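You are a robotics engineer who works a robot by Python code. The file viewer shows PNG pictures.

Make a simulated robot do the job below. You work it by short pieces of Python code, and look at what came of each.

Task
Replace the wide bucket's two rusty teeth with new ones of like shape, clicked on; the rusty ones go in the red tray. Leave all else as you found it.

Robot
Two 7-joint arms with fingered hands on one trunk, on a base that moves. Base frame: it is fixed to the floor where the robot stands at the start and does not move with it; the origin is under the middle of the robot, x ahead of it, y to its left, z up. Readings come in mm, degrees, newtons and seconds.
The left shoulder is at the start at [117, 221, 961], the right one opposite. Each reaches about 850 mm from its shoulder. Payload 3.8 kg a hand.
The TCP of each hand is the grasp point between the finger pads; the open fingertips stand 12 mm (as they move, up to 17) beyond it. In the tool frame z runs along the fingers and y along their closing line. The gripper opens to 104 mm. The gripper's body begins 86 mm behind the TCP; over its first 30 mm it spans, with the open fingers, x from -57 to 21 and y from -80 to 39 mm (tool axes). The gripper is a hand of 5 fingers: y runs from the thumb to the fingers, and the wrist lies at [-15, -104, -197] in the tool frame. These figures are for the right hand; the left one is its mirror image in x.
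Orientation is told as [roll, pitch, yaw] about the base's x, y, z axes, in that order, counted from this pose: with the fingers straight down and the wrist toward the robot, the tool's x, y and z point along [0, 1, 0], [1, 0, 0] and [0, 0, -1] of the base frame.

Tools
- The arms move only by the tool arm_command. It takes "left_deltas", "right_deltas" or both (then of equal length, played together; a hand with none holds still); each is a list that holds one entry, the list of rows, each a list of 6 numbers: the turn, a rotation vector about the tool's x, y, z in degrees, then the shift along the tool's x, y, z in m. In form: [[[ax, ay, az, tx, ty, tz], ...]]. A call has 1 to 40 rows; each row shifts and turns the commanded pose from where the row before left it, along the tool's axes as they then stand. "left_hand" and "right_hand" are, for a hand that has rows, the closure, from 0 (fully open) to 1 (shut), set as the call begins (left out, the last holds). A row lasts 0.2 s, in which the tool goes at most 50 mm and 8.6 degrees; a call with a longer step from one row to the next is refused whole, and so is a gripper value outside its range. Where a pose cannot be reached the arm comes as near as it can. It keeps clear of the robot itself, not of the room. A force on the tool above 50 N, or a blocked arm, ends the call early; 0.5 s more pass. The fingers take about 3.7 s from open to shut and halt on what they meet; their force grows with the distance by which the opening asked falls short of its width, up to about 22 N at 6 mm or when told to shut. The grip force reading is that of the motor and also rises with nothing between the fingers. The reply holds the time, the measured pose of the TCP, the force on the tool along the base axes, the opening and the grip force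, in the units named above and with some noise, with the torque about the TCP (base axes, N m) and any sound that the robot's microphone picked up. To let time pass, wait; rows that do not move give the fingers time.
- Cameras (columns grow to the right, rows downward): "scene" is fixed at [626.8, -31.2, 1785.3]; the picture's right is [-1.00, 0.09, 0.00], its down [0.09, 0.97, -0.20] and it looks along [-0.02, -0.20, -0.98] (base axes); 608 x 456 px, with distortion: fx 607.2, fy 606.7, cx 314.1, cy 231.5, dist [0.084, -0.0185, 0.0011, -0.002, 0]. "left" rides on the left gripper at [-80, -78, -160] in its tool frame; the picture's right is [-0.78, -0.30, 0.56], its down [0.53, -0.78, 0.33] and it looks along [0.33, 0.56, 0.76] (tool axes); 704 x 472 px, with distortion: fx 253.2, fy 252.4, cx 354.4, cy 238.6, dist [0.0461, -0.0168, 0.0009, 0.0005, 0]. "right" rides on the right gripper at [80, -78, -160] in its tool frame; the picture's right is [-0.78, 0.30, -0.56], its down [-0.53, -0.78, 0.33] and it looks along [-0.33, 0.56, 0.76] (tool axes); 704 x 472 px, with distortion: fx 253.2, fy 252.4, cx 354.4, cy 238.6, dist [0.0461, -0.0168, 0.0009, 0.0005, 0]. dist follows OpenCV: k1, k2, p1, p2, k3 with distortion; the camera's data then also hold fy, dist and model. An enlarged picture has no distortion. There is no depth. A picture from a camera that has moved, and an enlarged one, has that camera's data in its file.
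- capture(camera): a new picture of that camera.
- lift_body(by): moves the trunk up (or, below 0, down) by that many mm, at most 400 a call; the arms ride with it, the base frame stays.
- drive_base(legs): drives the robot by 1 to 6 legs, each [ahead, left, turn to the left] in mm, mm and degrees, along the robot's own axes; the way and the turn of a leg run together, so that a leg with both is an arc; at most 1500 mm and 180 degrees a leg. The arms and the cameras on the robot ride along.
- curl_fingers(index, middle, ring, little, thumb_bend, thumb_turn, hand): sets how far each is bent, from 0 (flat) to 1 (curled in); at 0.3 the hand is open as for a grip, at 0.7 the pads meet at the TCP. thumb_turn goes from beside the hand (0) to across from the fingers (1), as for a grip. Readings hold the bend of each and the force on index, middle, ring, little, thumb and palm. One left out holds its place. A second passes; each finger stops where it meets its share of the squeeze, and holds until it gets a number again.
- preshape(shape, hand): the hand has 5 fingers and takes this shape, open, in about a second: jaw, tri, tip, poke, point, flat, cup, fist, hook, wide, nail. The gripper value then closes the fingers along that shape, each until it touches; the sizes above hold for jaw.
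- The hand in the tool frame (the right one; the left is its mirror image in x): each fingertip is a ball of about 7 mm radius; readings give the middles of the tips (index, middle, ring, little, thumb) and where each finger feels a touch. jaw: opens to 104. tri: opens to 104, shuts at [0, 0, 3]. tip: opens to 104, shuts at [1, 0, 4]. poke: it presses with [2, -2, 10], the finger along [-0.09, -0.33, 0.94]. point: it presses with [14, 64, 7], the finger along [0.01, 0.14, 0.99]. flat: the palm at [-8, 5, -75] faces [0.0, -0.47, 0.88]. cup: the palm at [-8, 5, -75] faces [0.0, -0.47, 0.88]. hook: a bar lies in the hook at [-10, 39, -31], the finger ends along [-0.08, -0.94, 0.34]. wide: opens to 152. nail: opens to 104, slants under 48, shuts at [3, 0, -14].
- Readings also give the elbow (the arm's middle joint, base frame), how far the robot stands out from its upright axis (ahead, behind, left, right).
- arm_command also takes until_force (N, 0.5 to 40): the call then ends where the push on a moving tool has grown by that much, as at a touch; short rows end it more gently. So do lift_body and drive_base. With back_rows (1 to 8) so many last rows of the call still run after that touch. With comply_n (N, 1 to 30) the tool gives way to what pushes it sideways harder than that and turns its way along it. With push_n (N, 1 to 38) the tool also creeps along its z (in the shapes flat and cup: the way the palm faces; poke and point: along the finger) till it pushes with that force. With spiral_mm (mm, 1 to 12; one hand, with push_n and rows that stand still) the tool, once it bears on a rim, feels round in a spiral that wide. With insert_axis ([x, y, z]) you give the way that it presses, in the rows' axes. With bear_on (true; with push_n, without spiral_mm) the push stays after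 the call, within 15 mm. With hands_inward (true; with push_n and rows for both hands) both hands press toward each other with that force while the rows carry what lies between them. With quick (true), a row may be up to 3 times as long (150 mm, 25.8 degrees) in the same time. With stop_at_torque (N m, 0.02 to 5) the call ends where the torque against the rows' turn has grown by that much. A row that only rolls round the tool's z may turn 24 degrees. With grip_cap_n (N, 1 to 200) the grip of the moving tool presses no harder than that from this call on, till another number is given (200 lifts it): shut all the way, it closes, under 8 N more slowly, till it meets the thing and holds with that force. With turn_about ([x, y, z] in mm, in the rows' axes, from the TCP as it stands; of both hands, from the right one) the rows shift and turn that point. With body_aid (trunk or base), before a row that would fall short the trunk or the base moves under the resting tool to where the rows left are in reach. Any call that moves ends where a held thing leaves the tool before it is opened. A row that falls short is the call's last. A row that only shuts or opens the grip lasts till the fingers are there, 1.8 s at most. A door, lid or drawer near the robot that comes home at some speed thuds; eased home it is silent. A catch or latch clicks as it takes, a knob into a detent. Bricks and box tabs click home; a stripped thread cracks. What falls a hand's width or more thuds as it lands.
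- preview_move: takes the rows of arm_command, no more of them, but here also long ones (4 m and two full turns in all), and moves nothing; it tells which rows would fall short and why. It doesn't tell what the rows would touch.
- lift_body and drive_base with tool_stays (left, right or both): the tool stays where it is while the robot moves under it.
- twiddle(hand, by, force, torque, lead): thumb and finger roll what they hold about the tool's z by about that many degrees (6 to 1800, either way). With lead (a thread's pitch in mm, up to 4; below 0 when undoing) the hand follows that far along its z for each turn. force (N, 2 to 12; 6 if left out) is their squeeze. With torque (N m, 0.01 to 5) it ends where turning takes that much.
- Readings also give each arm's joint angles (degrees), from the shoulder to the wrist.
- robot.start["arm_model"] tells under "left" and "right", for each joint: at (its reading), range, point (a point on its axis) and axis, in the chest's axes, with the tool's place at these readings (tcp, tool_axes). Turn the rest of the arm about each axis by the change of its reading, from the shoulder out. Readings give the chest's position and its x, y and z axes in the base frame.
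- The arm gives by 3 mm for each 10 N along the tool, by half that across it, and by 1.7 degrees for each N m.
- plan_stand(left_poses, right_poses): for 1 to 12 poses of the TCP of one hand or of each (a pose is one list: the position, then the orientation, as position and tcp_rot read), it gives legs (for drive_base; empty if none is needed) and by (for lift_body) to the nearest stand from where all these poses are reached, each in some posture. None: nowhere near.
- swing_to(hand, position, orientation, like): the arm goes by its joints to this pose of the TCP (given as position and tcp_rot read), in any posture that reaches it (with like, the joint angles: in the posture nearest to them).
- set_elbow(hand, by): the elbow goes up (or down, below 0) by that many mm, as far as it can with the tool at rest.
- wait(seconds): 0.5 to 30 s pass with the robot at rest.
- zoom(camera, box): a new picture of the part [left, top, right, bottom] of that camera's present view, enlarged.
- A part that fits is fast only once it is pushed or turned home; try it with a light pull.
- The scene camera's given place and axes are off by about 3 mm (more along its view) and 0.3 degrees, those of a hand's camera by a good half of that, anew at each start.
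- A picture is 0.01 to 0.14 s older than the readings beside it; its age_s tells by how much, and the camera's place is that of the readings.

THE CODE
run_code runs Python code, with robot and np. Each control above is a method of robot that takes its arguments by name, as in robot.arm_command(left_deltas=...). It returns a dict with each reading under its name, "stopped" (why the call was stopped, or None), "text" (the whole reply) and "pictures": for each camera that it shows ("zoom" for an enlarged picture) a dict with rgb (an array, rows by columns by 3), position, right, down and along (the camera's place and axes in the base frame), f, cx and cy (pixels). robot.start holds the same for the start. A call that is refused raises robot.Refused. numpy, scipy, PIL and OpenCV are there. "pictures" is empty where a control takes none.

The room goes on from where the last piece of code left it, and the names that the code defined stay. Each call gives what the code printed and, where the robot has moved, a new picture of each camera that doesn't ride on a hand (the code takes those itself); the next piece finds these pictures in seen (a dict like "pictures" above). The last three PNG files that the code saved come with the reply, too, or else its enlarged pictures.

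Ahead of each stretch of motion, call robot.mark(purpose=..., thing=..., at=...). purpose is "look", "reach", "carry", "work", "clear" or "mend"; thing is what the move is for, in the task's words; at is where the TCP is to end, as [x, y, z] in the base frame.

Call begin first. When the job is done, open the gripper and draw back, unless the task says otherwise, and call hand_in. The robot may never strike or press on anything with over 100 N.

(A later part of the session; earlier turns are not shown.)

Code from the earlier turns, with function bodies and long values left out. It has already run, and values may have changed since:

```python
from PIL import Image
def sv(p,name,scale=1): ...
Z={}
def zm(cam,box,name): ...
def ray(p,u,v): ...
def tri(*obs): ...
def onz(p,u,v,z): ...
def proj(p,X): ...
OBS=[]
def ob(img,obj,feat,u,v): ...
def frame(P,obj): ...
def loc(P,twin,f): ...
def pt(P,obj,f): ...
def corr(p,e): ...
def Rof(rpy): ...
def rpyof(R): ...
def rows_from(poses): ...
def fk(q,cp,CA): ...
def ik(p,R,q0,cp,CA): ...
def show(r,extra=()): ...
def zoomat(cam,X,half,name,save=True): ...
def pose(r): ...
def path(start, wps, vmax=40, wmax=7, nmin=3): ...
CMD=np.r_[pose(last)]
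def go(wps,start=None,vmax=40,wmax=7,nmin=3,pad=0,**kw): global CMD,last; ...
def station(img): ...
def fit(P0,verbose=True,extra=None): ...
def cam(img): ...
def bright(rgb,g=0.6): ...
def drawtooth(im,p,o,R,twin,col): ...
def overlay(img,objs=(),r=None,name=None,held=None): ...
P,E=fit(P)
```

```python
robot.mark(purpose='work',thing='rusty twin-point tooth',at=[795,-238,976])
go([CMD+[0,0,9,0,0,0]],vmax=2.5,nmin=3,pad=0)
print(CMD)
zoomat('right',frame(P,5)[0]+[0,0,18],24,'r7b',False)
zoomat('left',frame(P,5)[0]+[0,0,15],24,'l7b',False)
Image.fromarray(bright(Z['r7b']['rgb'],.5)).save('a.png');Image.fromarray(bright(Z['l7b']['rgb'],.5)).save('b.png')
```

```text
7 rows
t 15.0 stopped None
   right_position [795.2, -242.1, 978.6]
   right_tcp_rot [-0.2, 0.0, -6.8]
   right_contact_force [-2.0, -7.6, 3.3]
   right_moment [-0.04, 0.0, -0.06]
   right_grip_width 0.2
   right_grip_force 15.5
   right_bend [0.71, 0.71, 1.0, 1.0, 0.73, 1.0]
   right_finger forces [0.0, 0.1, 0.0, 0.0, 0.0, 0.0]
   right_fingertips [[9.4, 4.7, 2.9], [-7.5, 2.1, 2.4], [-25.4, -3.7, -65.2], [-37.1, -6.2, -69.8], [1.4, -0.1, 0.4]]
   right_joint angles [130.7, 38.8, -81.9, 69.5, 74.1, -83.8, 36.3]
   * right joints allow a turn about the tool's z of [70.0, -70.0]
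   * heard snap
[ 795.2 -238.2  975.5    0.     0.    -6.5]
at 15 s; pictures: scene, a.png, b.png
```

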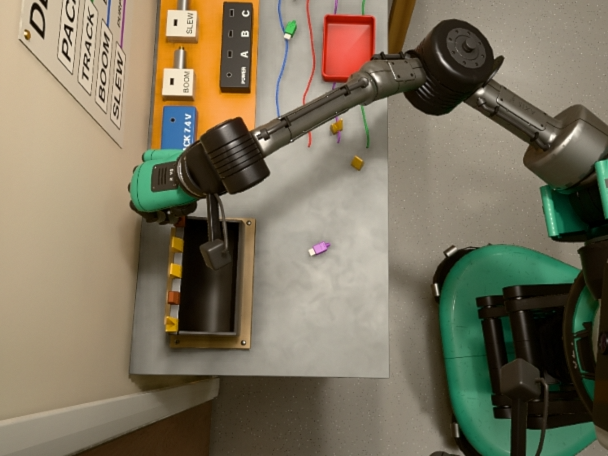

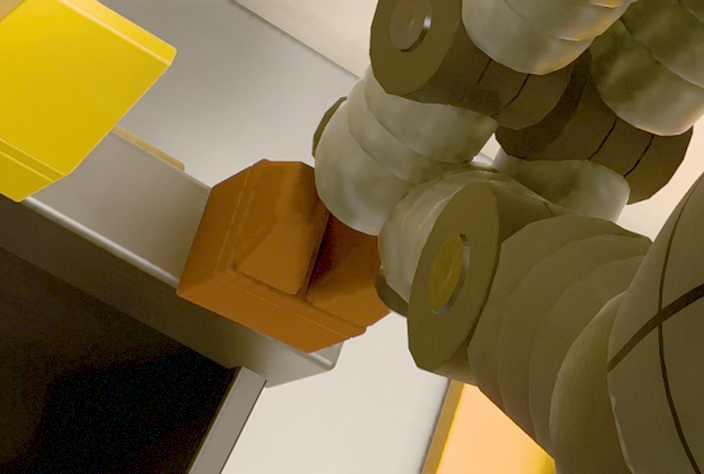

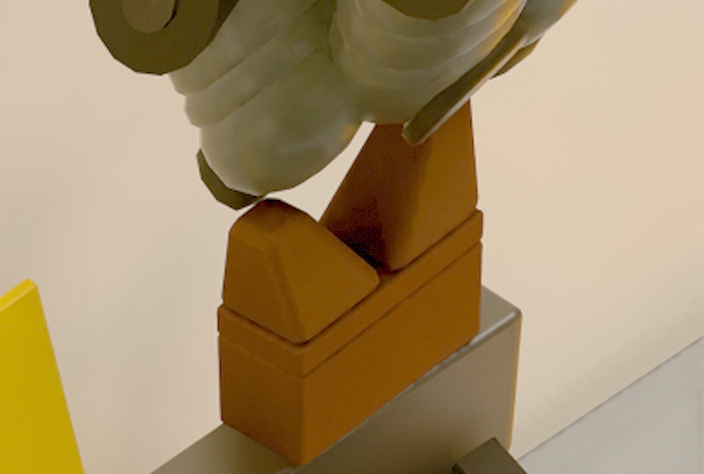

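```python
robot.mark(purpose='mend',thing='rusty twin-point tooth',at=[792,-237,998])
go([[794.5,-238.2,988,0,0,-6.5],[791,-236.5,998,0,0,-6.5]],vmax=12,right_hand=0.75)
r=robot.preshape(shape='tip',hand='right');last=r;show(r)
zoomat('left',frame(P,5)[0]+[0,0,50],80,'l8',True)
sv(robot.capture(camera='right')['pictures']['right'],'r.png',1.5)
```

```text
5 rows
t 16.3 stopped None
   right_position [791.4, -234.9, 999.2]
   right_tcp_rot [0.0, -0.1, -6.5]
   right_contact_force [0.9, 0.1, -0.1]
   right_moment [0.02, 0.01, -0.03]
   right_grip_width 27.1
   right_grip_force 0.1
   right_bend [0.6, 0.6, 0.95, 0.96, 0.6, 1.0]
   right_finger forces [0.0, 0.1, 0.0, 0.0, 0.0, 0.1]
   right_fingertips [[8.9, 19.3, 3.5], [-9.0, 20.5, 3.8], [-25.5, -7.8, -54.9], [-37.1, -8.3, -61.9], [0.6, -20.6, 3.0]]
   right_joint angles [132.4, 37.4, -80.7, 67.9, 74.7, -85.9, 35.2]
   * right joints allow a turn about the tool's z of [70.0, -60.0]
t 17.2 stopped None
   right_position [791.4, -235.1, 999.3]
   right_tcp_rot [0.0, -0.1, -6.5]
   right_contact_force [-0.7, 0.8, 0.5]
   right_moment [0.05, 0.0, 0.03]
   right_grip_width 97.4
   right_grip_force 0.1
   right_bend [0.31, 0.92, 0.95, 0.96, 0.34, 0.98]
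   right_finger forces [0.0, 0.0, 0.1, 0.0, 0.0, 0.1]
   right_fingertips [[0.3, 57.6, 2.1], [-9.2, -3.3, -45.8], [-25.5, -7.8, -54.9], [-36.8, -8.4, -61.9], [0.1, -58.1, 1.6]]
   right_joint angles [132.4, 37.4, -80.7, 67.9, 74.7, -85.9, 35.2]
at 17 s; pictures: scene, l8.png, r.png
```

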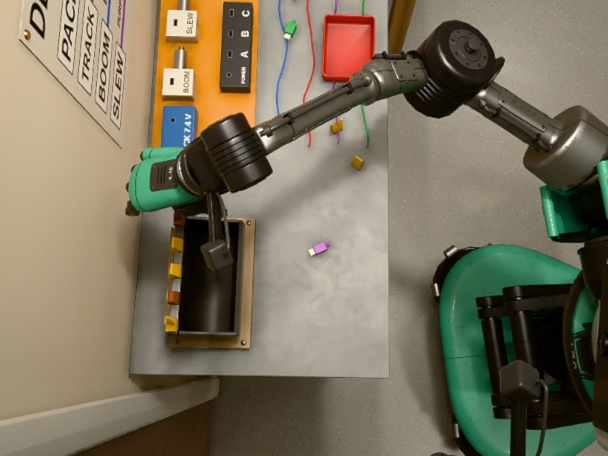

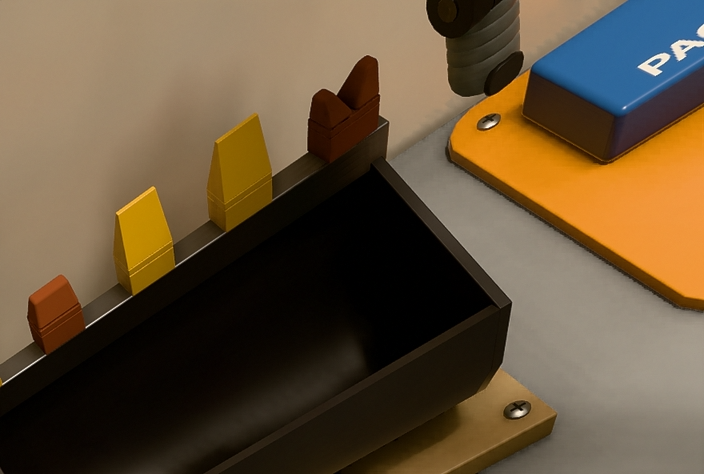

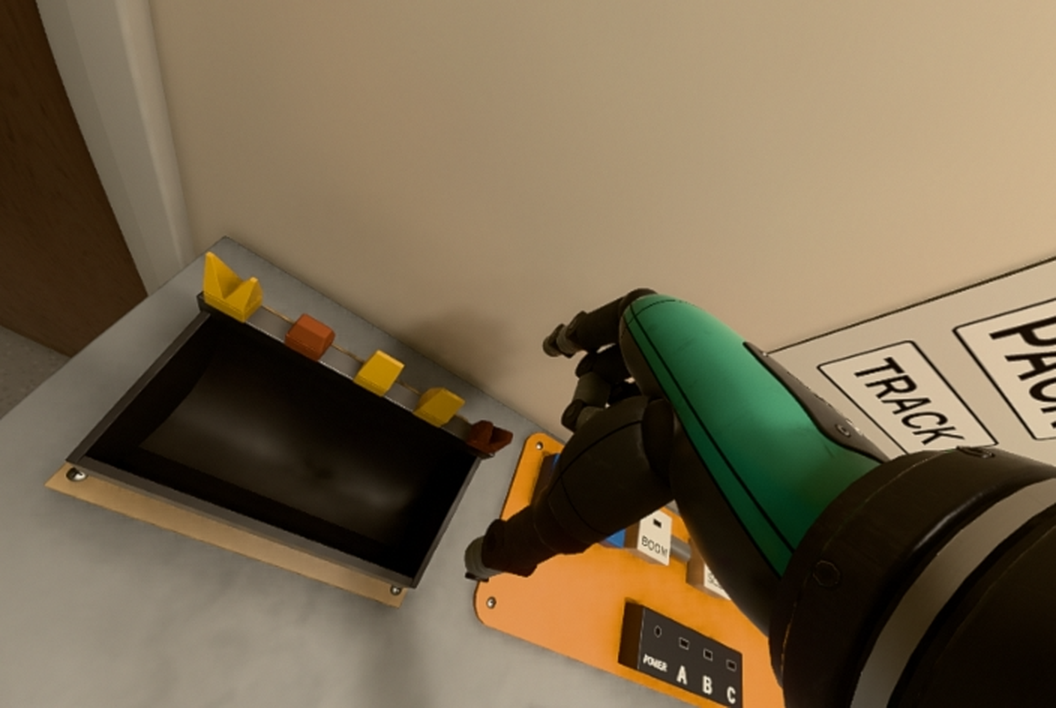

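```python
robot.mark(purpose='reach',thing='rusty twin-point tooth',at=[797,-237,956.5])
go([[796.6,-237.4,978,0,0,-6.5],[796.6,-237.4,955.2,0,0,-6.5]],vmax=8,right_hand=0.72)
def pair(X,half,tag,objs,held=None):
    zoomat('right',X,half,'r'+tag,False);overlay('r'+tag,objs,last,held=held)
    zoomat('left',X,half,'l'+tag,False);overlay('l'+tag,objs,last,held=held)
    Image.fromarray(np.hstack([bright(Z['r'+tag]['rgb']),bright(Z['l'+tag]['rgb'])])).save('raw.png')
pair(frame(P,5)[0]+[0,10,14],32,'9',[4,5])
```

```text
9 rows
t 19.9 stopped None
   right_position [796.5, -236.8, 955.0]
   right_tcp_rot [0.0, -0.1, -6.5]
   right_contact_force [0.0, 0.7, 1.8]
   right_moment [0.0, 0.01, 0.01]
   right_grip_width 27.1
   right_grip_force 0.1
   right_bend [0.58, 0.93, 0.95, 0.96, 0.6, 1.0]
   right_finger forces [0.0, 0.1, 0.0, 0.0, 0.1, 0.0]
   right_fingertips [[-0.2, 20.7, 3.8], [-9.2, -4.6, -46.5], [-25.5, -7.8, -54.9], [-37.4, -7.3, -62.0], [-0.1, -22.4, 3.3]]
   right_joint angles [128.9, 40.1, -83.1, 72.2, 73.8, -81.5, 37.9]
   * right joints allow a turn about the tool's z of [80.0, -70.0]
at 20 s; pictures: scene, o_r9.png, o_l9.png, raw.png
```

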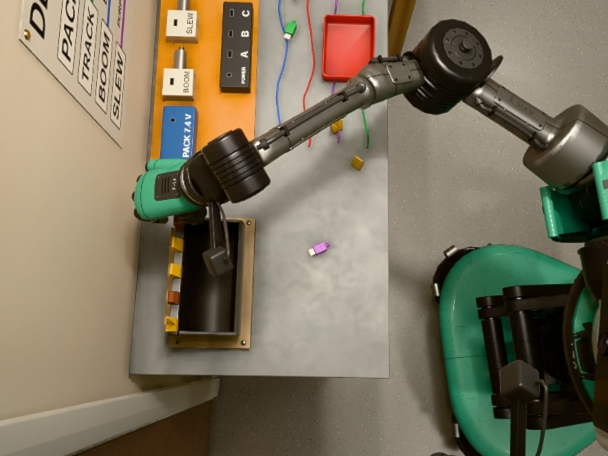

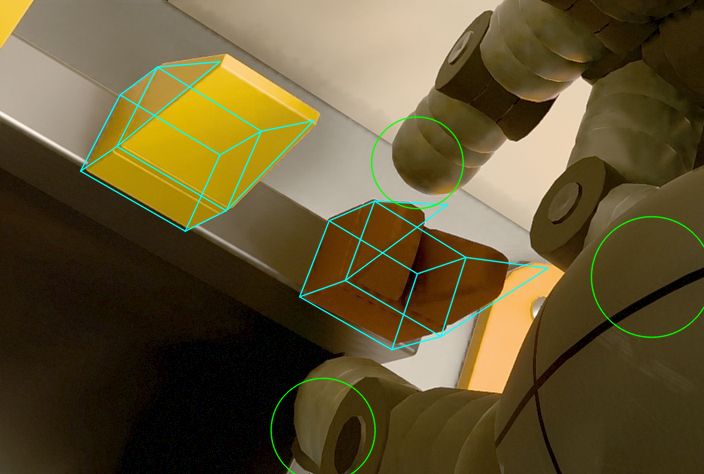

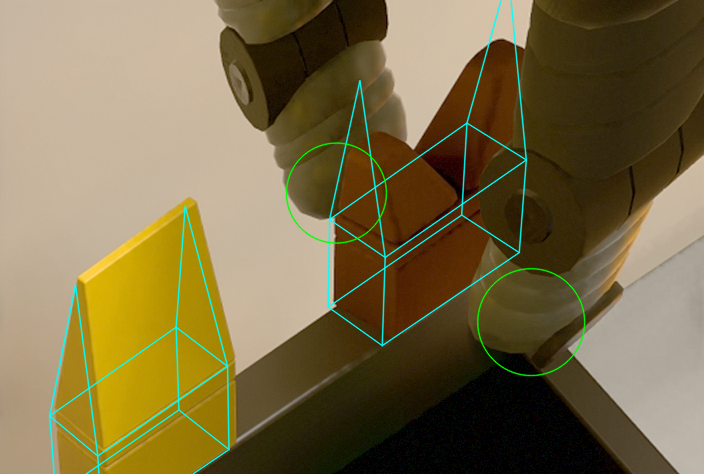

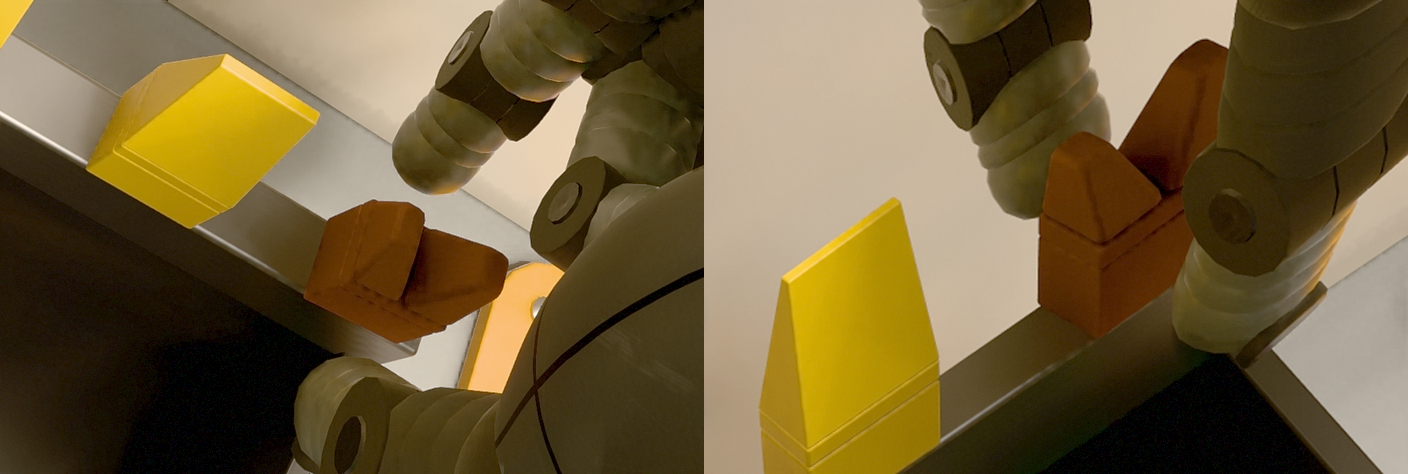

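```python
for a in [('r9',4,'FL',86,167),('r9',4,'FR',190,229),('r9',4,'tipL',224,58),('r9',4,'tipR',318,117),('r9',5,'FL',303,295),('r9',5,'FR',397,344),
 ('l9',4,'tipL',81,279),('l9',4,'tipR',193,199),('l9',4,'FR',236,444),('l9',5,'FL',391,340),('l9',5,'BL',335,302)]: ob(*a)
P,E=fit(P)
o5,R5=frame(P,5);print(o5)
for n,a,b in [('index',(428,158),(328,180)),('thumb',(335,405),(515,310))]:
    X,e=tri((cam('r9'),*a),(cam('l9'),*b));print(n,X,e,(R5.T@(X-o5)).round(1))
```

```text
{'bx': (805.48, 1.39), 'by': (-165.3, 1.05), 'bz': (947.35, 1.56), 'byaw': (-6.53, 0.12), 'pitch': (36.06, 0.08), 'w': (16.66, 0.06), 't': (12.52, 0.09), 'hb': (12.64, 0.18), 'Hc': (33.82, 0.13), 'Ht': (33.8, 0.18), 'wc': (6.83, 0.05), 'wt': (8.44, 0.08), 'cx': (530.01, 1.34), 'cy': (-329.11, 1.15), 'cyaw': (47.69, 0.41), 'tx': (557.87, 1.37), 'ty': (-392.81, 1.2), 'tyaw': (114.6, 0.4), 'tz': (842.57, 1.77)}
{'scene': array([ 0.25,  0.  ,  1.54,  0.02, -0.1 , -0.04]), 'left': array([ 0.15,  0.24, -0.38,  0.05,  0.09, -0.02]), 'right': array([ 0.2 , -1.29, -0.71,  0.06, -0.09,  0.26])}
    left [ 399.3    8.8 1264.3] [ 0.05  0.08 -0.28  0.02  0.04 -0.01]
    left [ 473.1    7.7 1264.9] [ 0.13 -0.04 -0.07  0.01  0.01  0.02]
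    left [ 473.6    6.4 1265.5] [-0.11  0.04  0.22 -0.02 -0.03 -0.01]
    right [ 333.5 -217.8 1270.4] [-0.09  0.35 -0.23  0.03 -0.03  0.02]
    right [ 729. -149. 1120.] [ 0.55 -0.94  0.4   0.13  0.02 -0.02]
    right [ 729.8 -149.8 1114.9] [-0.4  -0.02 -0.08 -0.   -0.02  0.01]
    right [ 732.7 -150.7 1161.2] [ 0.05 -0.11 -0.32  0.   -0.    0.01]
rms 0.7164366413920589
[]
[ 797.27746588 -236.95118723  947.34908417]
index [ 816.5 -237.6  954.8] [0.9, 0.9] [19.2  1.5  7.5]
thumb [ 777.6 -234.1  952. ] [0.5, 0.5] [-19.9   0.6   4.7]
at 20 s; pictures: none, as the robot has not moved
```

```python
robot.mark(purpose='reach',thing='rusty twin-point tooth',at=[797.2,-237.3,956])
go([CMD+[0.6,-0.5,0.7,0,0,0]],nmin=2,pad=2,right_hand=1.0)
pair(frame(P,5)[0]+[0,5,14],26,'10',[4,5])
```

```text
4 rows
t 22.0 stopped None
   right_position [796.8, -237.2, 955.5]
   right_tcp_rot [0.0, -0.1, -6.5]
   right_contact_force [-3.1, 1.1, 0.7]
   right_moment [-0.01, 0.0, 0.0]
   right_grip_width 6.0
   right_grip_force 22.4
   right_bend [0.68, 1.0, 1.0, 1.0, 0.67, 1.0]
   right_finger forces [19.5, 0.0, 0.0, 0.1, 21.9, 0.0]
   right_fingertips [[1.5, 9.1, 3.9], [-8.8, -3.7, -56.9], [-25.7, -5.9, -63.6], [-36.6, -6.0, -69.9], [-0.1, -12.0, 3.4]]
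   right_joint angles [129.0, 40.1, -83.0, 72.1, 73.8, -81.6, 37.8]
   * right_mean force [-2.13, 0.46, -0.2]
   * right_touch [[1.4, 6.0, 3.8], None, None, None, [-0.3, -7.1, 3.5]]
   * right joints allow a turn about the tool's z of [80.0, -70.0]
at 22 s; pictures: scene, o_r10.png, o_l10.png, raw.png
```

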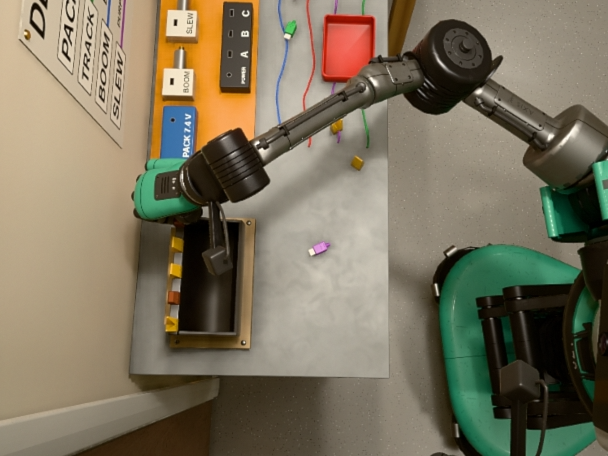

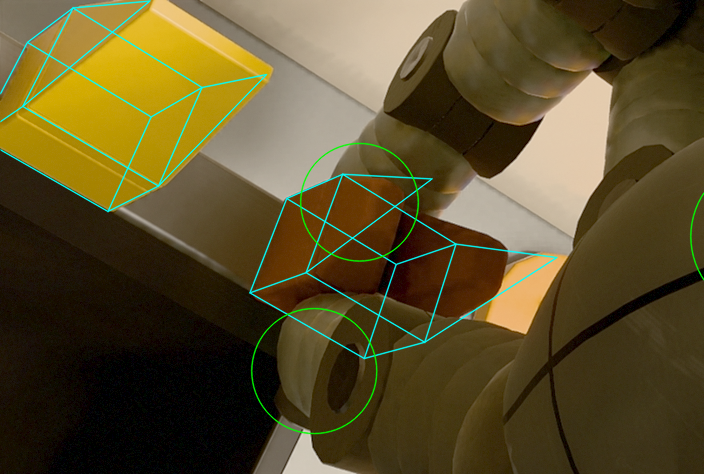

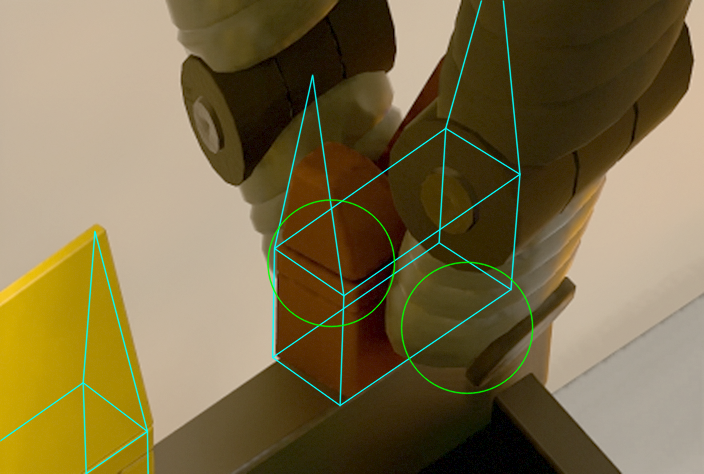

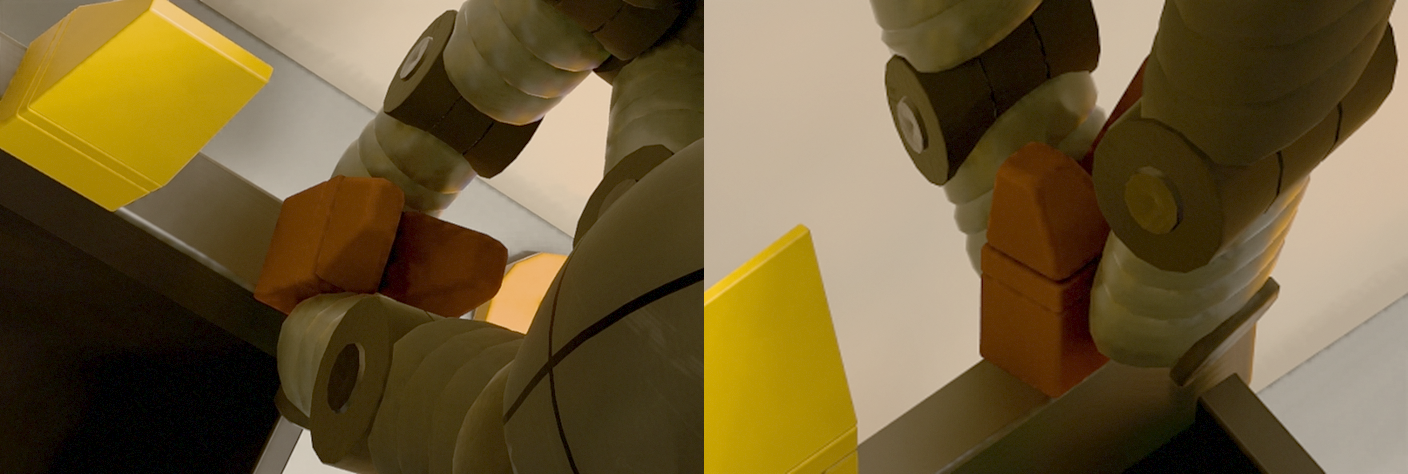

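```python
GRIP5=CMD.copy();GRIP5m=last
robot.mark(purpose='work',thing='rusty twin-point tooth',at=[797,-237.5,982])
go([CMD+[-0.4,0,10,0,0,0]],vmax=3.5)
if last['right_grip_width']>4 and last['right_contact_force'][2]>-25:
    go([CMD+[0,0,16,0,0,0]],vmax=6)
pair(frame(P,5)[0]+[0,5,22],34,'11',[4,5])
```

```text
6 rows
t 23.7 stopped None
   right_position [796.5, -238.7, 967.1]
   right_tcp_rot [0.0, -0.2, -6.5]
   right_contact_force [-0.3, 0.6, -0.2]
   right_moment [-0.02, -0.04, -0.01]
   right_grip_width 5.6
   right_grip_force 21.4
   right_bend [0.68, 1.0, 1.0, 1.0, 0.67, 1.0]
   right_finger forces [21.6, 0.0, 0.1, 0.0, 21.4, 0.0]
   right_fingertips [[2.3, 8.4, 4.5], [-9.4, -1.2, -58.8], [-24.7, -4.3, -66.0], [-37.3, -6.0, -70.8], [-0.1, -12.0, 3.4]]
   right_joint angles [129.8, 39.3, -82.5, 70.7, 74.1, -82.5, 37.0]
   * right_touch [[1.3, 6.3, 4.1], None, None, None, [-0.3, -6.8, 3.2]]
   * right joints allow a turn about the tool's z of [70.0, -70.0]
   * heard pop
6 rows
t 25.2 stopped None
   right_position [797.3, -238.2, 983.2]
   right_tcp_rot [0.0, -0.1, -6.5]
   right_contact_force [-0.5, -0.5, -0.1]
   right_moment [0.0, -0.01, 0.03]
   right_grip_width 5.5
   right_grip_force 21.7
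   right_bend [0.68, 1.0, 1.0, 1.0, 0.67, 1.0]
   right_finger forces [21.5, 0.0, 0.1, 0.0, 21.6, 0.0]
   right_fingertips [[2.3, 8.4, 4.5], [-9.4, -1.2, -58.8], [-24.7, -4.3, -66.0], [-37.3, -6.0, -70.8], [-0.1, -12.0, 3.4]]
   right_joint angles [131.0, 37.9, -81.7, 68.3, 74.5, -83.9, 35.6]
   * right_touch [[1.2, 6.2, 4.2], None, None, None, [0.3, -7.2, 3.5]]
   * right joints allow a turn about the tool's z of [70.0, -60.0]
at 25 s; pictures: scene, o_r11.png, o_l11.png, raw.png
```

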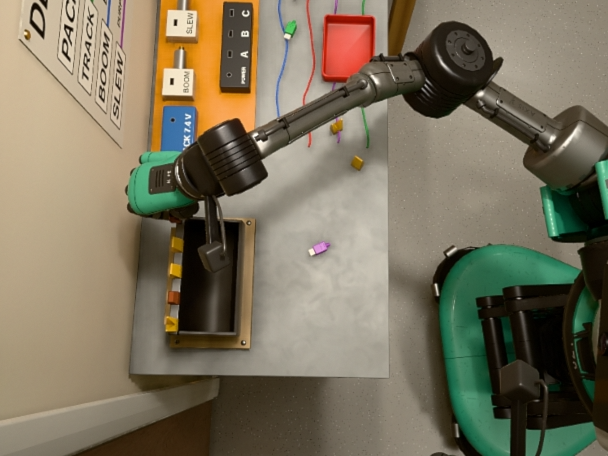

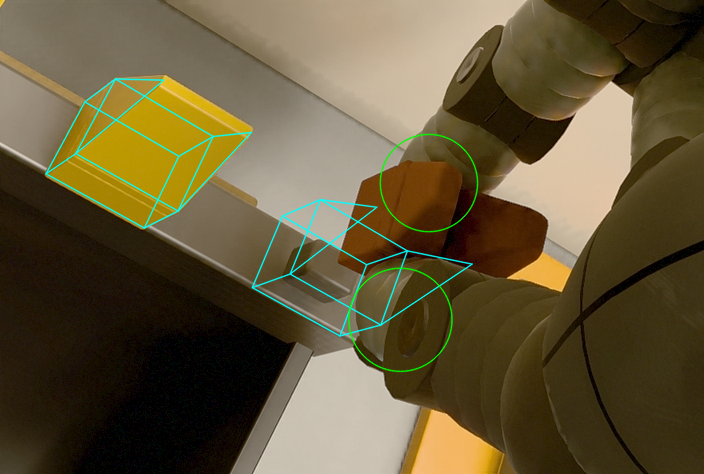

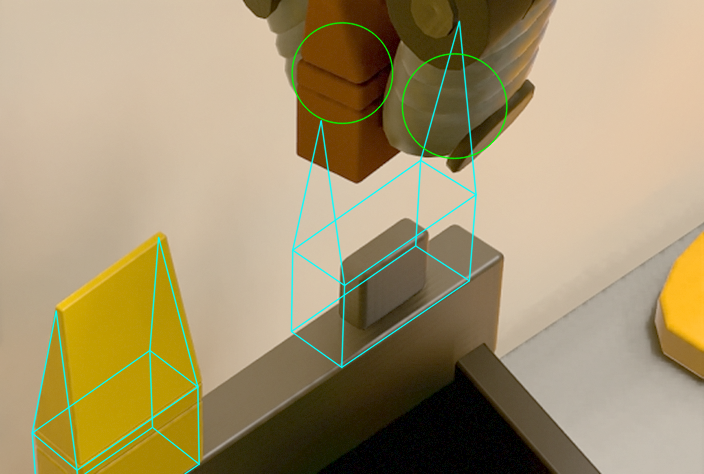

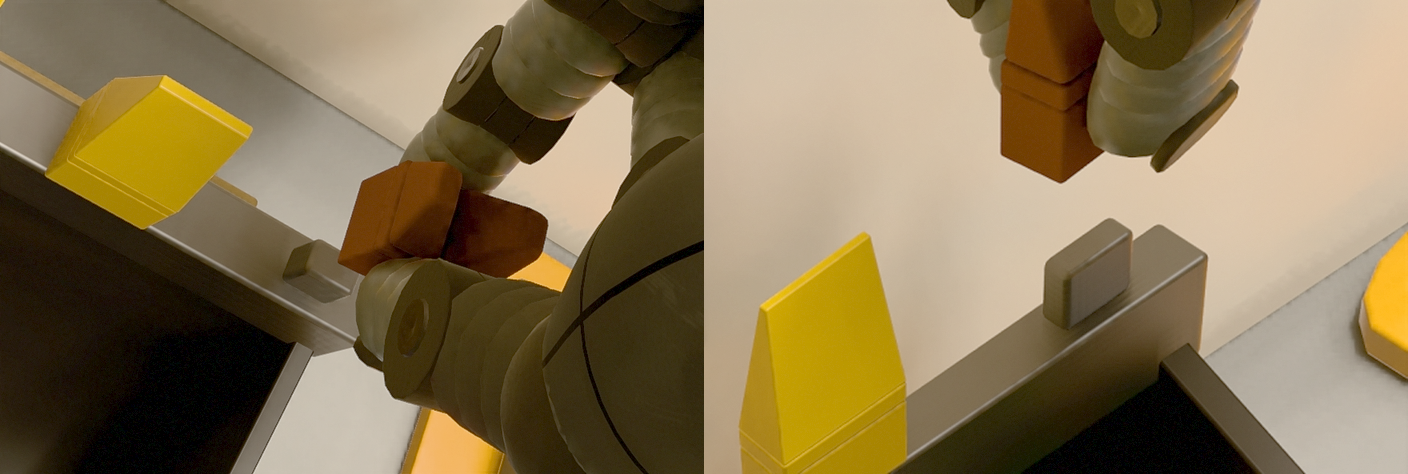

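```python
zoomat('left',frame(P,5)[0]+[0,0,5],14,'lpeg',False)
T=corr(Z['ztray'],E['scene']);cs=np.array([onz(T,*uv,P['tz']+23) for uv in [(165,48),(441,57),(435,388),(151,378)]]);print(cs,cs.mean(0))
TC=cs.mean(0);ax=(cs[2]+cs[3]-cs[0]-cs[1]);ax/=np.linalg.norm(ax)
D1=TC-ax*18;D2=TC+ax*18;print(D1,D2)
def pv(route):
    return robot.preview_move(right_deltas=[rows_from([(CMD[:3],Rof(CMD[3:]))]+[(np.array(p[:3],float),Rof(p[3:])) for p in route])])['text'].split('\n')[0]
w=[[785,-250,1000,0,0,-8],[620,-450,960,0,0,-35],[D1[0]+5,D1[1]+5,905,0,0,-50],[D1[0],D1[1],878,0,0,-50]]
t=pv(w+[[D1[0],D1[1],858,0,0,-50],[D1[0],D1[1],900,0,0,-50],[558,-393,900,0,0,-65.4],[558,-393,854,0,0,-65.4],[558,-393,900,0,0,-65.4],[680,-300,990,0,0,-30],[797,-237,990,0,0,-6.5],[797,-237,956,0,0,-6.5],[797,-237,1000,0,0,-6.5],[809.6,-129.5,1000,0,0,-6.5],[809.6,-129.5,956,0,0,-6.5]]);print(t)
if t.startswith('every'):
    robot.mark(purpose='carry',thing='rusty twin-point tooth to the red tray',at=[float(D1[0]),float(D1[1]),857])
    go(w)
    sv(robot.capture(camera='right')['pictures']['right'],'r.png',1.5)
    zoomat('right',frame(P,'t')[0]+[0,0,15],30,'r12t',False);overlay('r12t',['t'])
```

```text
[[ 558.8 -585.8  865.6]
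 [ 474.9 -574.7  865.6]
 [ 489.2 -466.3  865.6]
 [ 573.6 -477.6  865.6]] [ 524.125 -526.1    865.6  ]
[ 521.72825097 -543.93971956  865.6       ] [ 526.52174903 -508.26028044  865.6       ]
every row is in reach
15 rows
t 28.6 stopped None
   right_position [522.5, -543.3, 878.9]
   right_tcp_rot [0.1, 0.3, -49.9]
   right_contact_force [-0.2, -0.2, 0.2]
   right_moment [0.05, 0.01, 0.01]
   right_grip_width 5.5
   right_grip_force 21.9
   right_bend [0.68, 1.0, 1.0, 1.0, 0.67, 1.0]
   right_finger forces [21.2, 0.1, 0.0, 0.0, 21.2, 0.0]
   right_fingertips [[2.3, 8.4, 4.5], [-9.4, -1.2, -58.8], [-24.7, -4.3, -66.0], [-37.3, -6.0, -70.8], [0.5, -11.8, 3.6]]
   right_joint angles [132.0, 105.4, -86.0, 117.0, 63.9, -93.0, 54.8]
   * right_touch [[0.8, 5.9, 4.3], None, None, None, [1.3, -7.3, 2.3]]
   * right joints allow a turn about the tool's z of [30.0, -140.0]
at 29 s; pictures: scene, r.png, o_r12t.png
```

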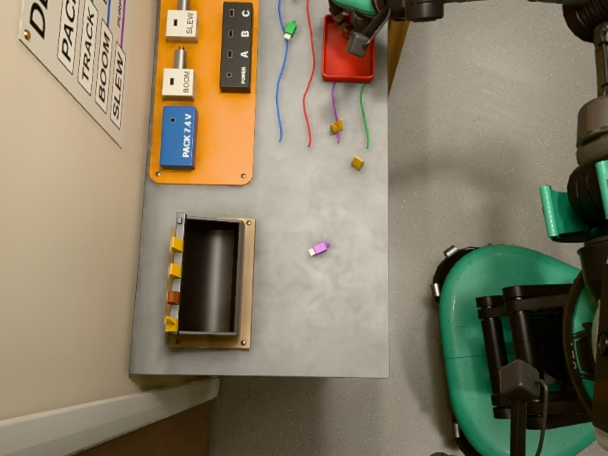

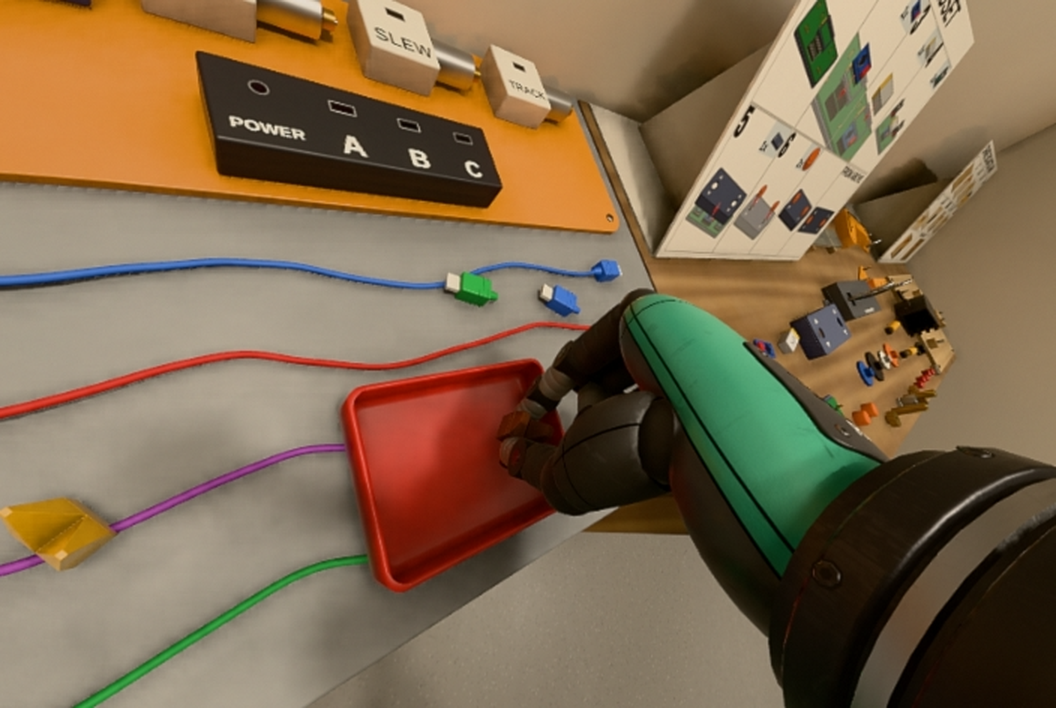

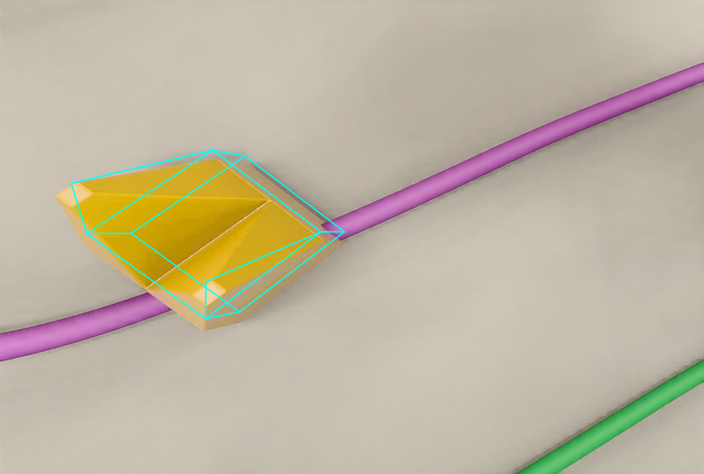

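```python
p=robot.zoom(camera='right',box=[545,150,650,295])['pictures']['zoom'];Image.fromarray(bright(p['rgb'],.7)).save('far.png')
r=go([[D1[0],D1[1],854,0,0,-50]],vmax=5,until_force=3)
zoomat('right',np.array(last['right_position']),45,'r13',False);Image.fromarray(bright(Z['r13']['rgb'],.6)).save('a.png')
```

```text
8 rows
t 30.4 stopped None
   right_position [522.8, -542.9, 857.1]
   right_tcp_rot [0.2, 0.2, -49.9]
   right_contact_force [1.2, 0.2, 3.1]
   right_moment [-0.03, -0.01, -0.02]
   right_grip_width 5.5
   right_grip_force 21.5
   right_bend [0.68, 1.0, 1.0, 1.0, 0.67, 1.0]
   right_finger forces [24.0, 0.1, 0.1, 0.1, 21.3, 0.0]
   right_fingertips [[2.3, 8.4, 4.5], [-9.4, -1.2, -58.8], [-24.7, -4.3, -66.0], [-37.3, -6.0, -70.8], [0.5, -11.8, 3.6]]
   right_joint angles [129.9, 107.3, -87.9, 118.7, 62.7, -89.5, 56.4]
   * right_touch [[1.2, 6.0, 4.9], None, None, None, [1.2, -6.9, 2.2]]
   * right joints allow a turn about the tool's z of [40.0, -140.0]
at 30 s; pictures: scene, far.png, a.png
```

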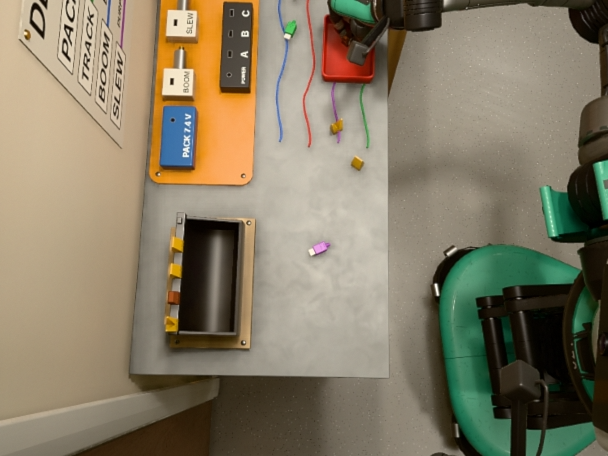

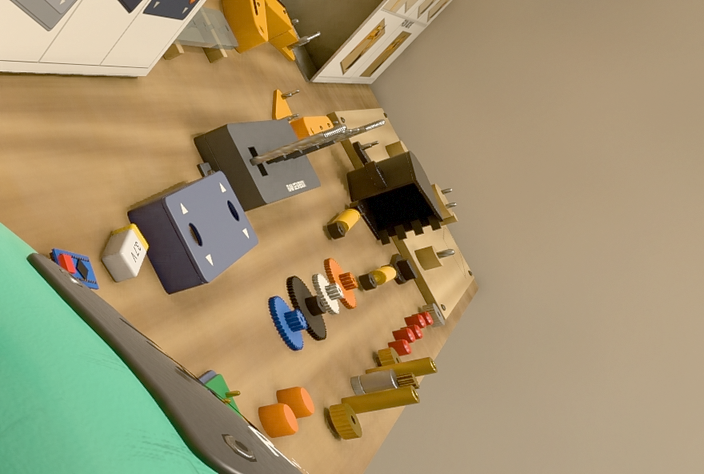

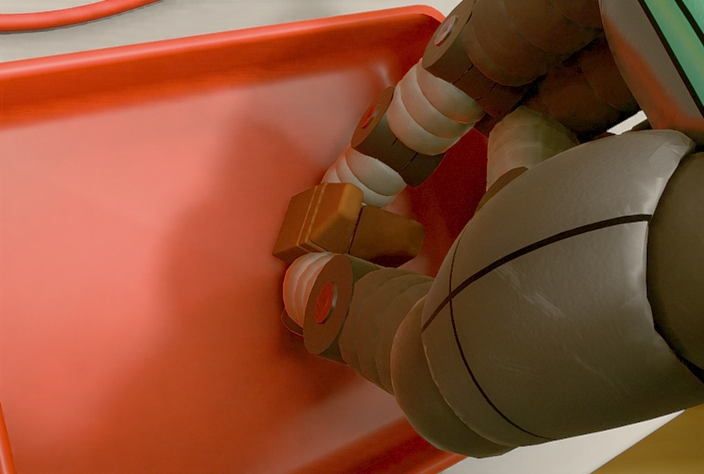

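```python
for a in [('r12t','t','tipR',76,194),('r12t','t','tipL',208,293),('r12t','t','FL',341,240),('r12t','t','sBL',204,329)]: ob(*a)
P,E=fit(P)
ot=frame(P,'t')[0];yt=P['tyaw']-180
robot.mark(purpose='clear',thing='rusty twin-point tooth in the red tray',at=[float(D1[0]),float(D1[1]),857])
go([CMD+[0,0,2,0,0,0]],nmin=2,pad=1,right_hand=0.70)
robot.mark(purpose='reach',thing='new twin-point tooth',at=[float(ot[0]),float(ot[1]),855])
go([[D1[0],D1[1]+1,885,0,0,-50],[530,-510,908,0,0,-55],[553,-420,908,0,0,-64],[ot[0],ot[1],893,0,0,yt]],vmax=30)
zoomat('right',frame(P,'t')[0]+[0,0,20],40,'r14t',False);overlay('r14t',['t'],last)
Image.fromarray(bright(Z['r14t']['rgb'],.6)).save('a.png')
sv(robot.capture(camera='right')['pictures']['right'],'r.png',1.5)
```

```text
{'bx': (805.15, 1.23), 'by': (-164.6, 0.97), 'bz': (947.76, 1.62), 'byaw': (-6.56, 0.11), 'pitch': (36.01, 0.07), 'w': (16.63, 0.06), 't': (12.51, 0.09), 'hb': (12.7, 0.18), 'Hc': (33.78, 0.13), 'Ht': (33.7, 0.18), 'wc': (6.82, 0.05), 'wt': (8.44, 0.07), 'cx': (530.18, 1.06), 'cy': (-328.25, 0.84), 'cyaw': (47.55, 0.4), 'tx': (557.94, 1.11), 'ty': (-391.95, 0.88), 'tyaw': (114.2, 0.32), 'tz': (842.03, 1.77)}
{'scene': array([ 1.04,  1.87,  3.18,  0.08, -0.16,  0.02]), 'left': array([ 0.14,  0.41, -0.52,  0.04,  0.05, -0.04]), 'right': array([-0.46, -1.71, -1.39,  0.09, -0.06,  0.3 ])}
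    left [ 399.3    8.8 1264.3] [ 0.06  0.04 -0.26  0.02  0.03 -0.01]
    left [ 473.1    7.7 1264.9] [ 0.11 -0.03 -0.05  0.01  0.    0.01]
    left [ 473.6    6.4 1265.5] [-0.15  0.05  0.29 -0.02 -0.03 -0.01]
    right [ 333.5 -217.8 1270.4] [-0.39  0.14 -0.03 -0.02 -0.05  0.03]
    right [ 534.5 -433.9 1039. ] [ 0.01 -0.53 -0.1   0.02  0.02 -0.  ]
    right [ 729. -149. 1120.] [ 0.54 -0.78  0.64  0.06  0.05 -0.02]
    right [ 729.8 -149.8 1114.9] [-0.31  0.3  -0.08 -0.01 -0.02  0.01]
    right [ 732.7 -150.7 1161.2] [ 0.12  0.25 -0.3  -0.01 -0.    0.  ]
rms 0.728742553757338
[(('r12t', 't', 'FL'), array([2.9, 0.6]))]
3 rows
t 31.5 stopped None
   right_position [521.9, -543.4, 855.6]
   right_tcp_rot [0.1, 0.3, -49.9]
   right_contact_force [0.6, 0.6, 0.2]
   right_moment [-0.03, 0.02, -0.03]
   right_grip_width 26.5
   right_grip_force 0.1
   right_bend [0.58, 0.97, 0.99, 1.0, 0.59, 1.0]
   right_finger forces [0.0, 0.1, 0.1, 0.1, 0.0, 0.1]
   right_fingertips [[0.4, 21.7, 4.2], [-8.7, -4.4, -54.3], [-25.5, -5.6, -61.3], [-36.4, -7.4, -66.6], [0.7, -23.2, 3.7]]
   right_joint angles [129.9, 107.1, -87.7, 118.6, 62.8, -89.8, 56.4]
   * right joints allow a turn about the tool's z of [40.0, -140.0]
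10 rows
t 34.0 stopped None
   right_position [557.8, -391.5, 895.7]
   right_tcp_rot [-0.1, 0.3, -66.0]
   right_contact_force [-0.1, -0.6, 0.2]
   right_moment [-0.01, 0.0, 0.01]
   right_grip_width 29.9
   right_grip_force 0.0
   right_bend [0.57, 0.93, 0.95, 0.96, 0.59, 1.0]
   right_finger forces [0.0, 0.0, 0.0, 0.0, 0.0, 0.0]
   right_fingertips [[-0.3, 23.2, 4.2], [-7.7, -4.0, -46.9], [-24.9, -7.0, -55.9], [-35.8, -8.0, -62.2], [0.0, -24.3, 2.4]]
   right_joint angles [137.1, 80.4, -92.5, 123.5, 67.9, -115.3, 97.1]
   * right joints allow a turn about the tool's z of [0.0, -210.0]
at 34 s; pictures: scene, o_r14t.png, a.png, r.png
```

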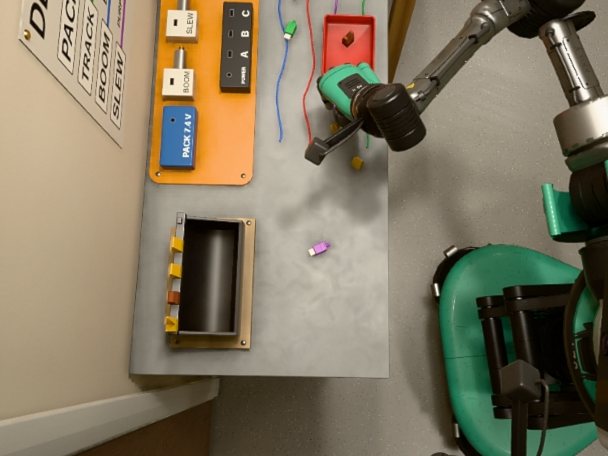

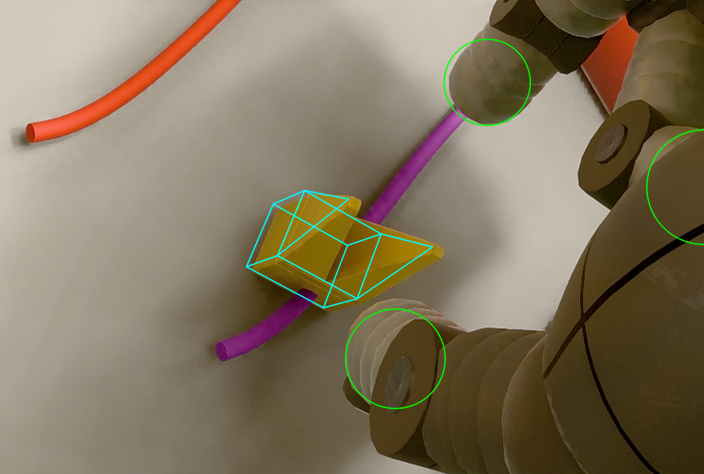

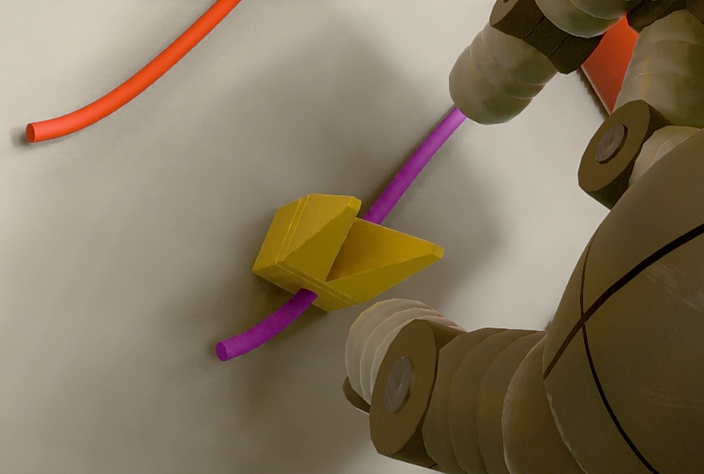

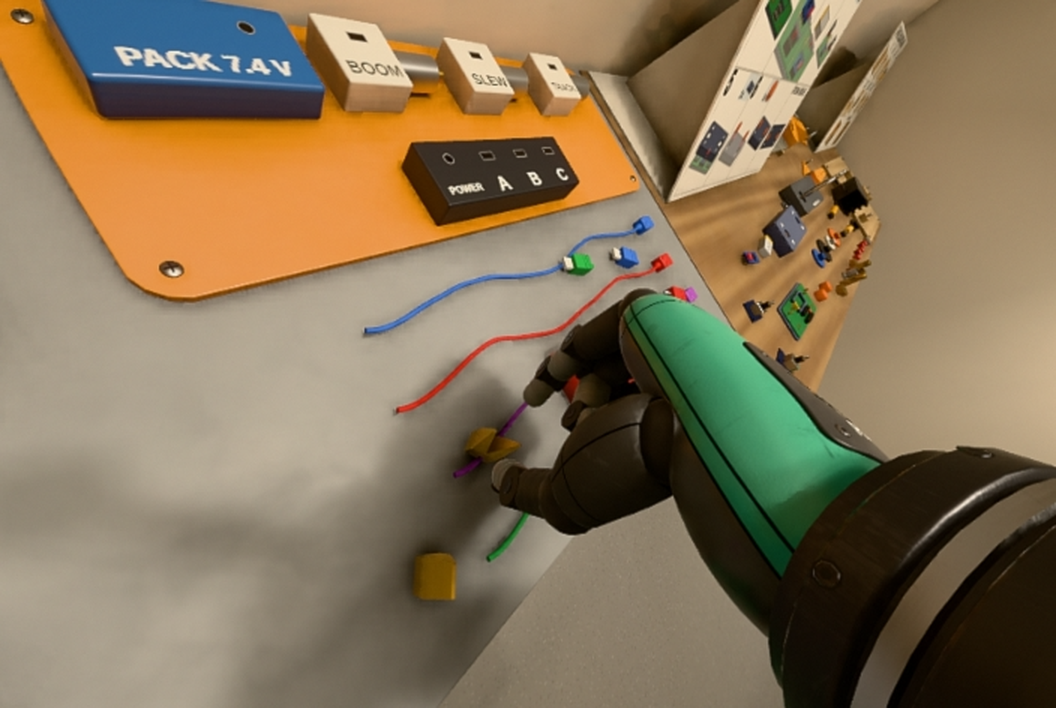

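```python
OBS[:]=[o for o in OBS if o[:3]!=('r12t','t','FL')]
for a in [('r14t','t','BR',252,270),('r14t','t','BL',329,312),('r14t','t','FR',278,208),('r14t','t','tipR',356,204),('r14t','t','tipL',438,252),('r14t','t','sFR',308,194)]: ob(*a)
P,E=fit(P)
ot=frame(P,'t')[0];yt=P['tyaw']-180;print(ot,yt)
tgt=ot+Rof([0,0,yt])@np.array([-0.5,0.3,0])
go([[tgt[0],tgt[1],880,0,0,yt],[tgt[0],tgt[1],856,0,0,yt]],vmax=10)
zoomat('right',frame(P,'t')[0]+[0,0,16],30,'r15t',False);overlay('r15t',['t'],last)
Image.fromarray(bright(Z['r15t']['rgb'],.6)).save('a.png')
sv(robot.capture(camera='left')['pictures']['left'],'l.png',1.5)
```

```text
{'bx': (804.43, 0.85), 'by': (-164.14, 0.78), 'bz': (948.05, 1.68), 'byaw': (-6.55, 0.11), 'pitch': (35.99, 0.07), 'w': (16.63, 0.06), 't': (12.5, 0.08), 'hb': (12.67, 0.18), 'Hc': (33.77, 0.12), 'Ht': (33.73, 0.17), 'wc': (6.81, 0.05), 'wt': (8.41, 0.06), 'cx': (529.49, 0.68), 'cy': (-327.7, 0.6), 'cyaw': (47.61, 0.4), 'tx': (557.23, 0.72), 'ty': (-391.34, 0.64), 'tyaw': (114.17, 0.29), 'tz': (842.78, 1.69)}
{'scene': array([ 1.15,  2.02,  2.82,  0.08, -0.12,  0.  ]), 'left': array([-0.04,  0.83, -0.86,  0.02,  0.05, -0.03]), 'right': array([-0.81, -1.45, -1.88,  0.1 , -0.09,  0.28])}
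    left [ 399.3    8.8 1264.3] [ 0.03  0.07 -0.3   0.02  0.03 -0.01]
    left [ 473.1    7.7 1264.9] [ 0.11 -0.01 -0.05  0.01  0.    0.01]
    left [ 473.6    6.4 1265.5] [-0.15  0.06  0.3  -0.02 -0.03 -0.01]
    right [ 333.5 -217.8 1270.4] [-0.26  0.06  0.   -0.02 -0.03  0.04]
    right [ 534.5 -433.9 1039. ] [-0.03 -0.11 -0.06  0.01  0.   -0.  ]
    right [ 598.6 -289.1 1054.5] [-0.13 -0.27  0.03  0.01 -0.01 -0.  ]
    right [ 729. -149. 1120.] [ 0.57 -0.73  0.54  0.05  0.05 -0.02]
    right [ 729.8 -149.8 1114.9] [-0.28  0.36 -0.12 -0.01 -0.02  0.01]
    right [ 732.7 -150.7 1161.2] [ 0.14  0.29 -0.39 -0.02 -0.    0.  ]
rms 0.7083894770233967
[]
[ 557.2335969  -391.34062533  842.77697538] -65.83321680071812
7 rows
t 35.6 stopped None
   right_position [555.9, -390.7, 856.4]
   right_tcp_rot [-0.1, 0.4, -66.0]
   right_contact_force [0.0, -0.4, -0.1]
   right_moment [-0.04, -0.02, -0.01]
   right_grip_width 29.9
   right_grip_force 0.1
   right_bend [0.57, 0.93, 0.95, 0.96, 0.59, 1.0]
   right_finger forces [0.0, 0.0, 0.1, 0.1, 0.0, 0.0]
   right_fingertips [[-0.3, 23.2, 4.2], [-7.7, -4.0, -46.9], [-24.9, -7.0, -55.9], [-35.8, -8.0, -62.2], [0.0, -24.3, 2.4]]
   right_joint angles [132.9, 82.7, -94.3, 126.3, 64.9, -111.5, 99.7]
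   * right joints allow a turn about the tool's z of [80.0, -240.0]
at 36 s; pictures: scene, o_r15t.png, a.png, l.png
```

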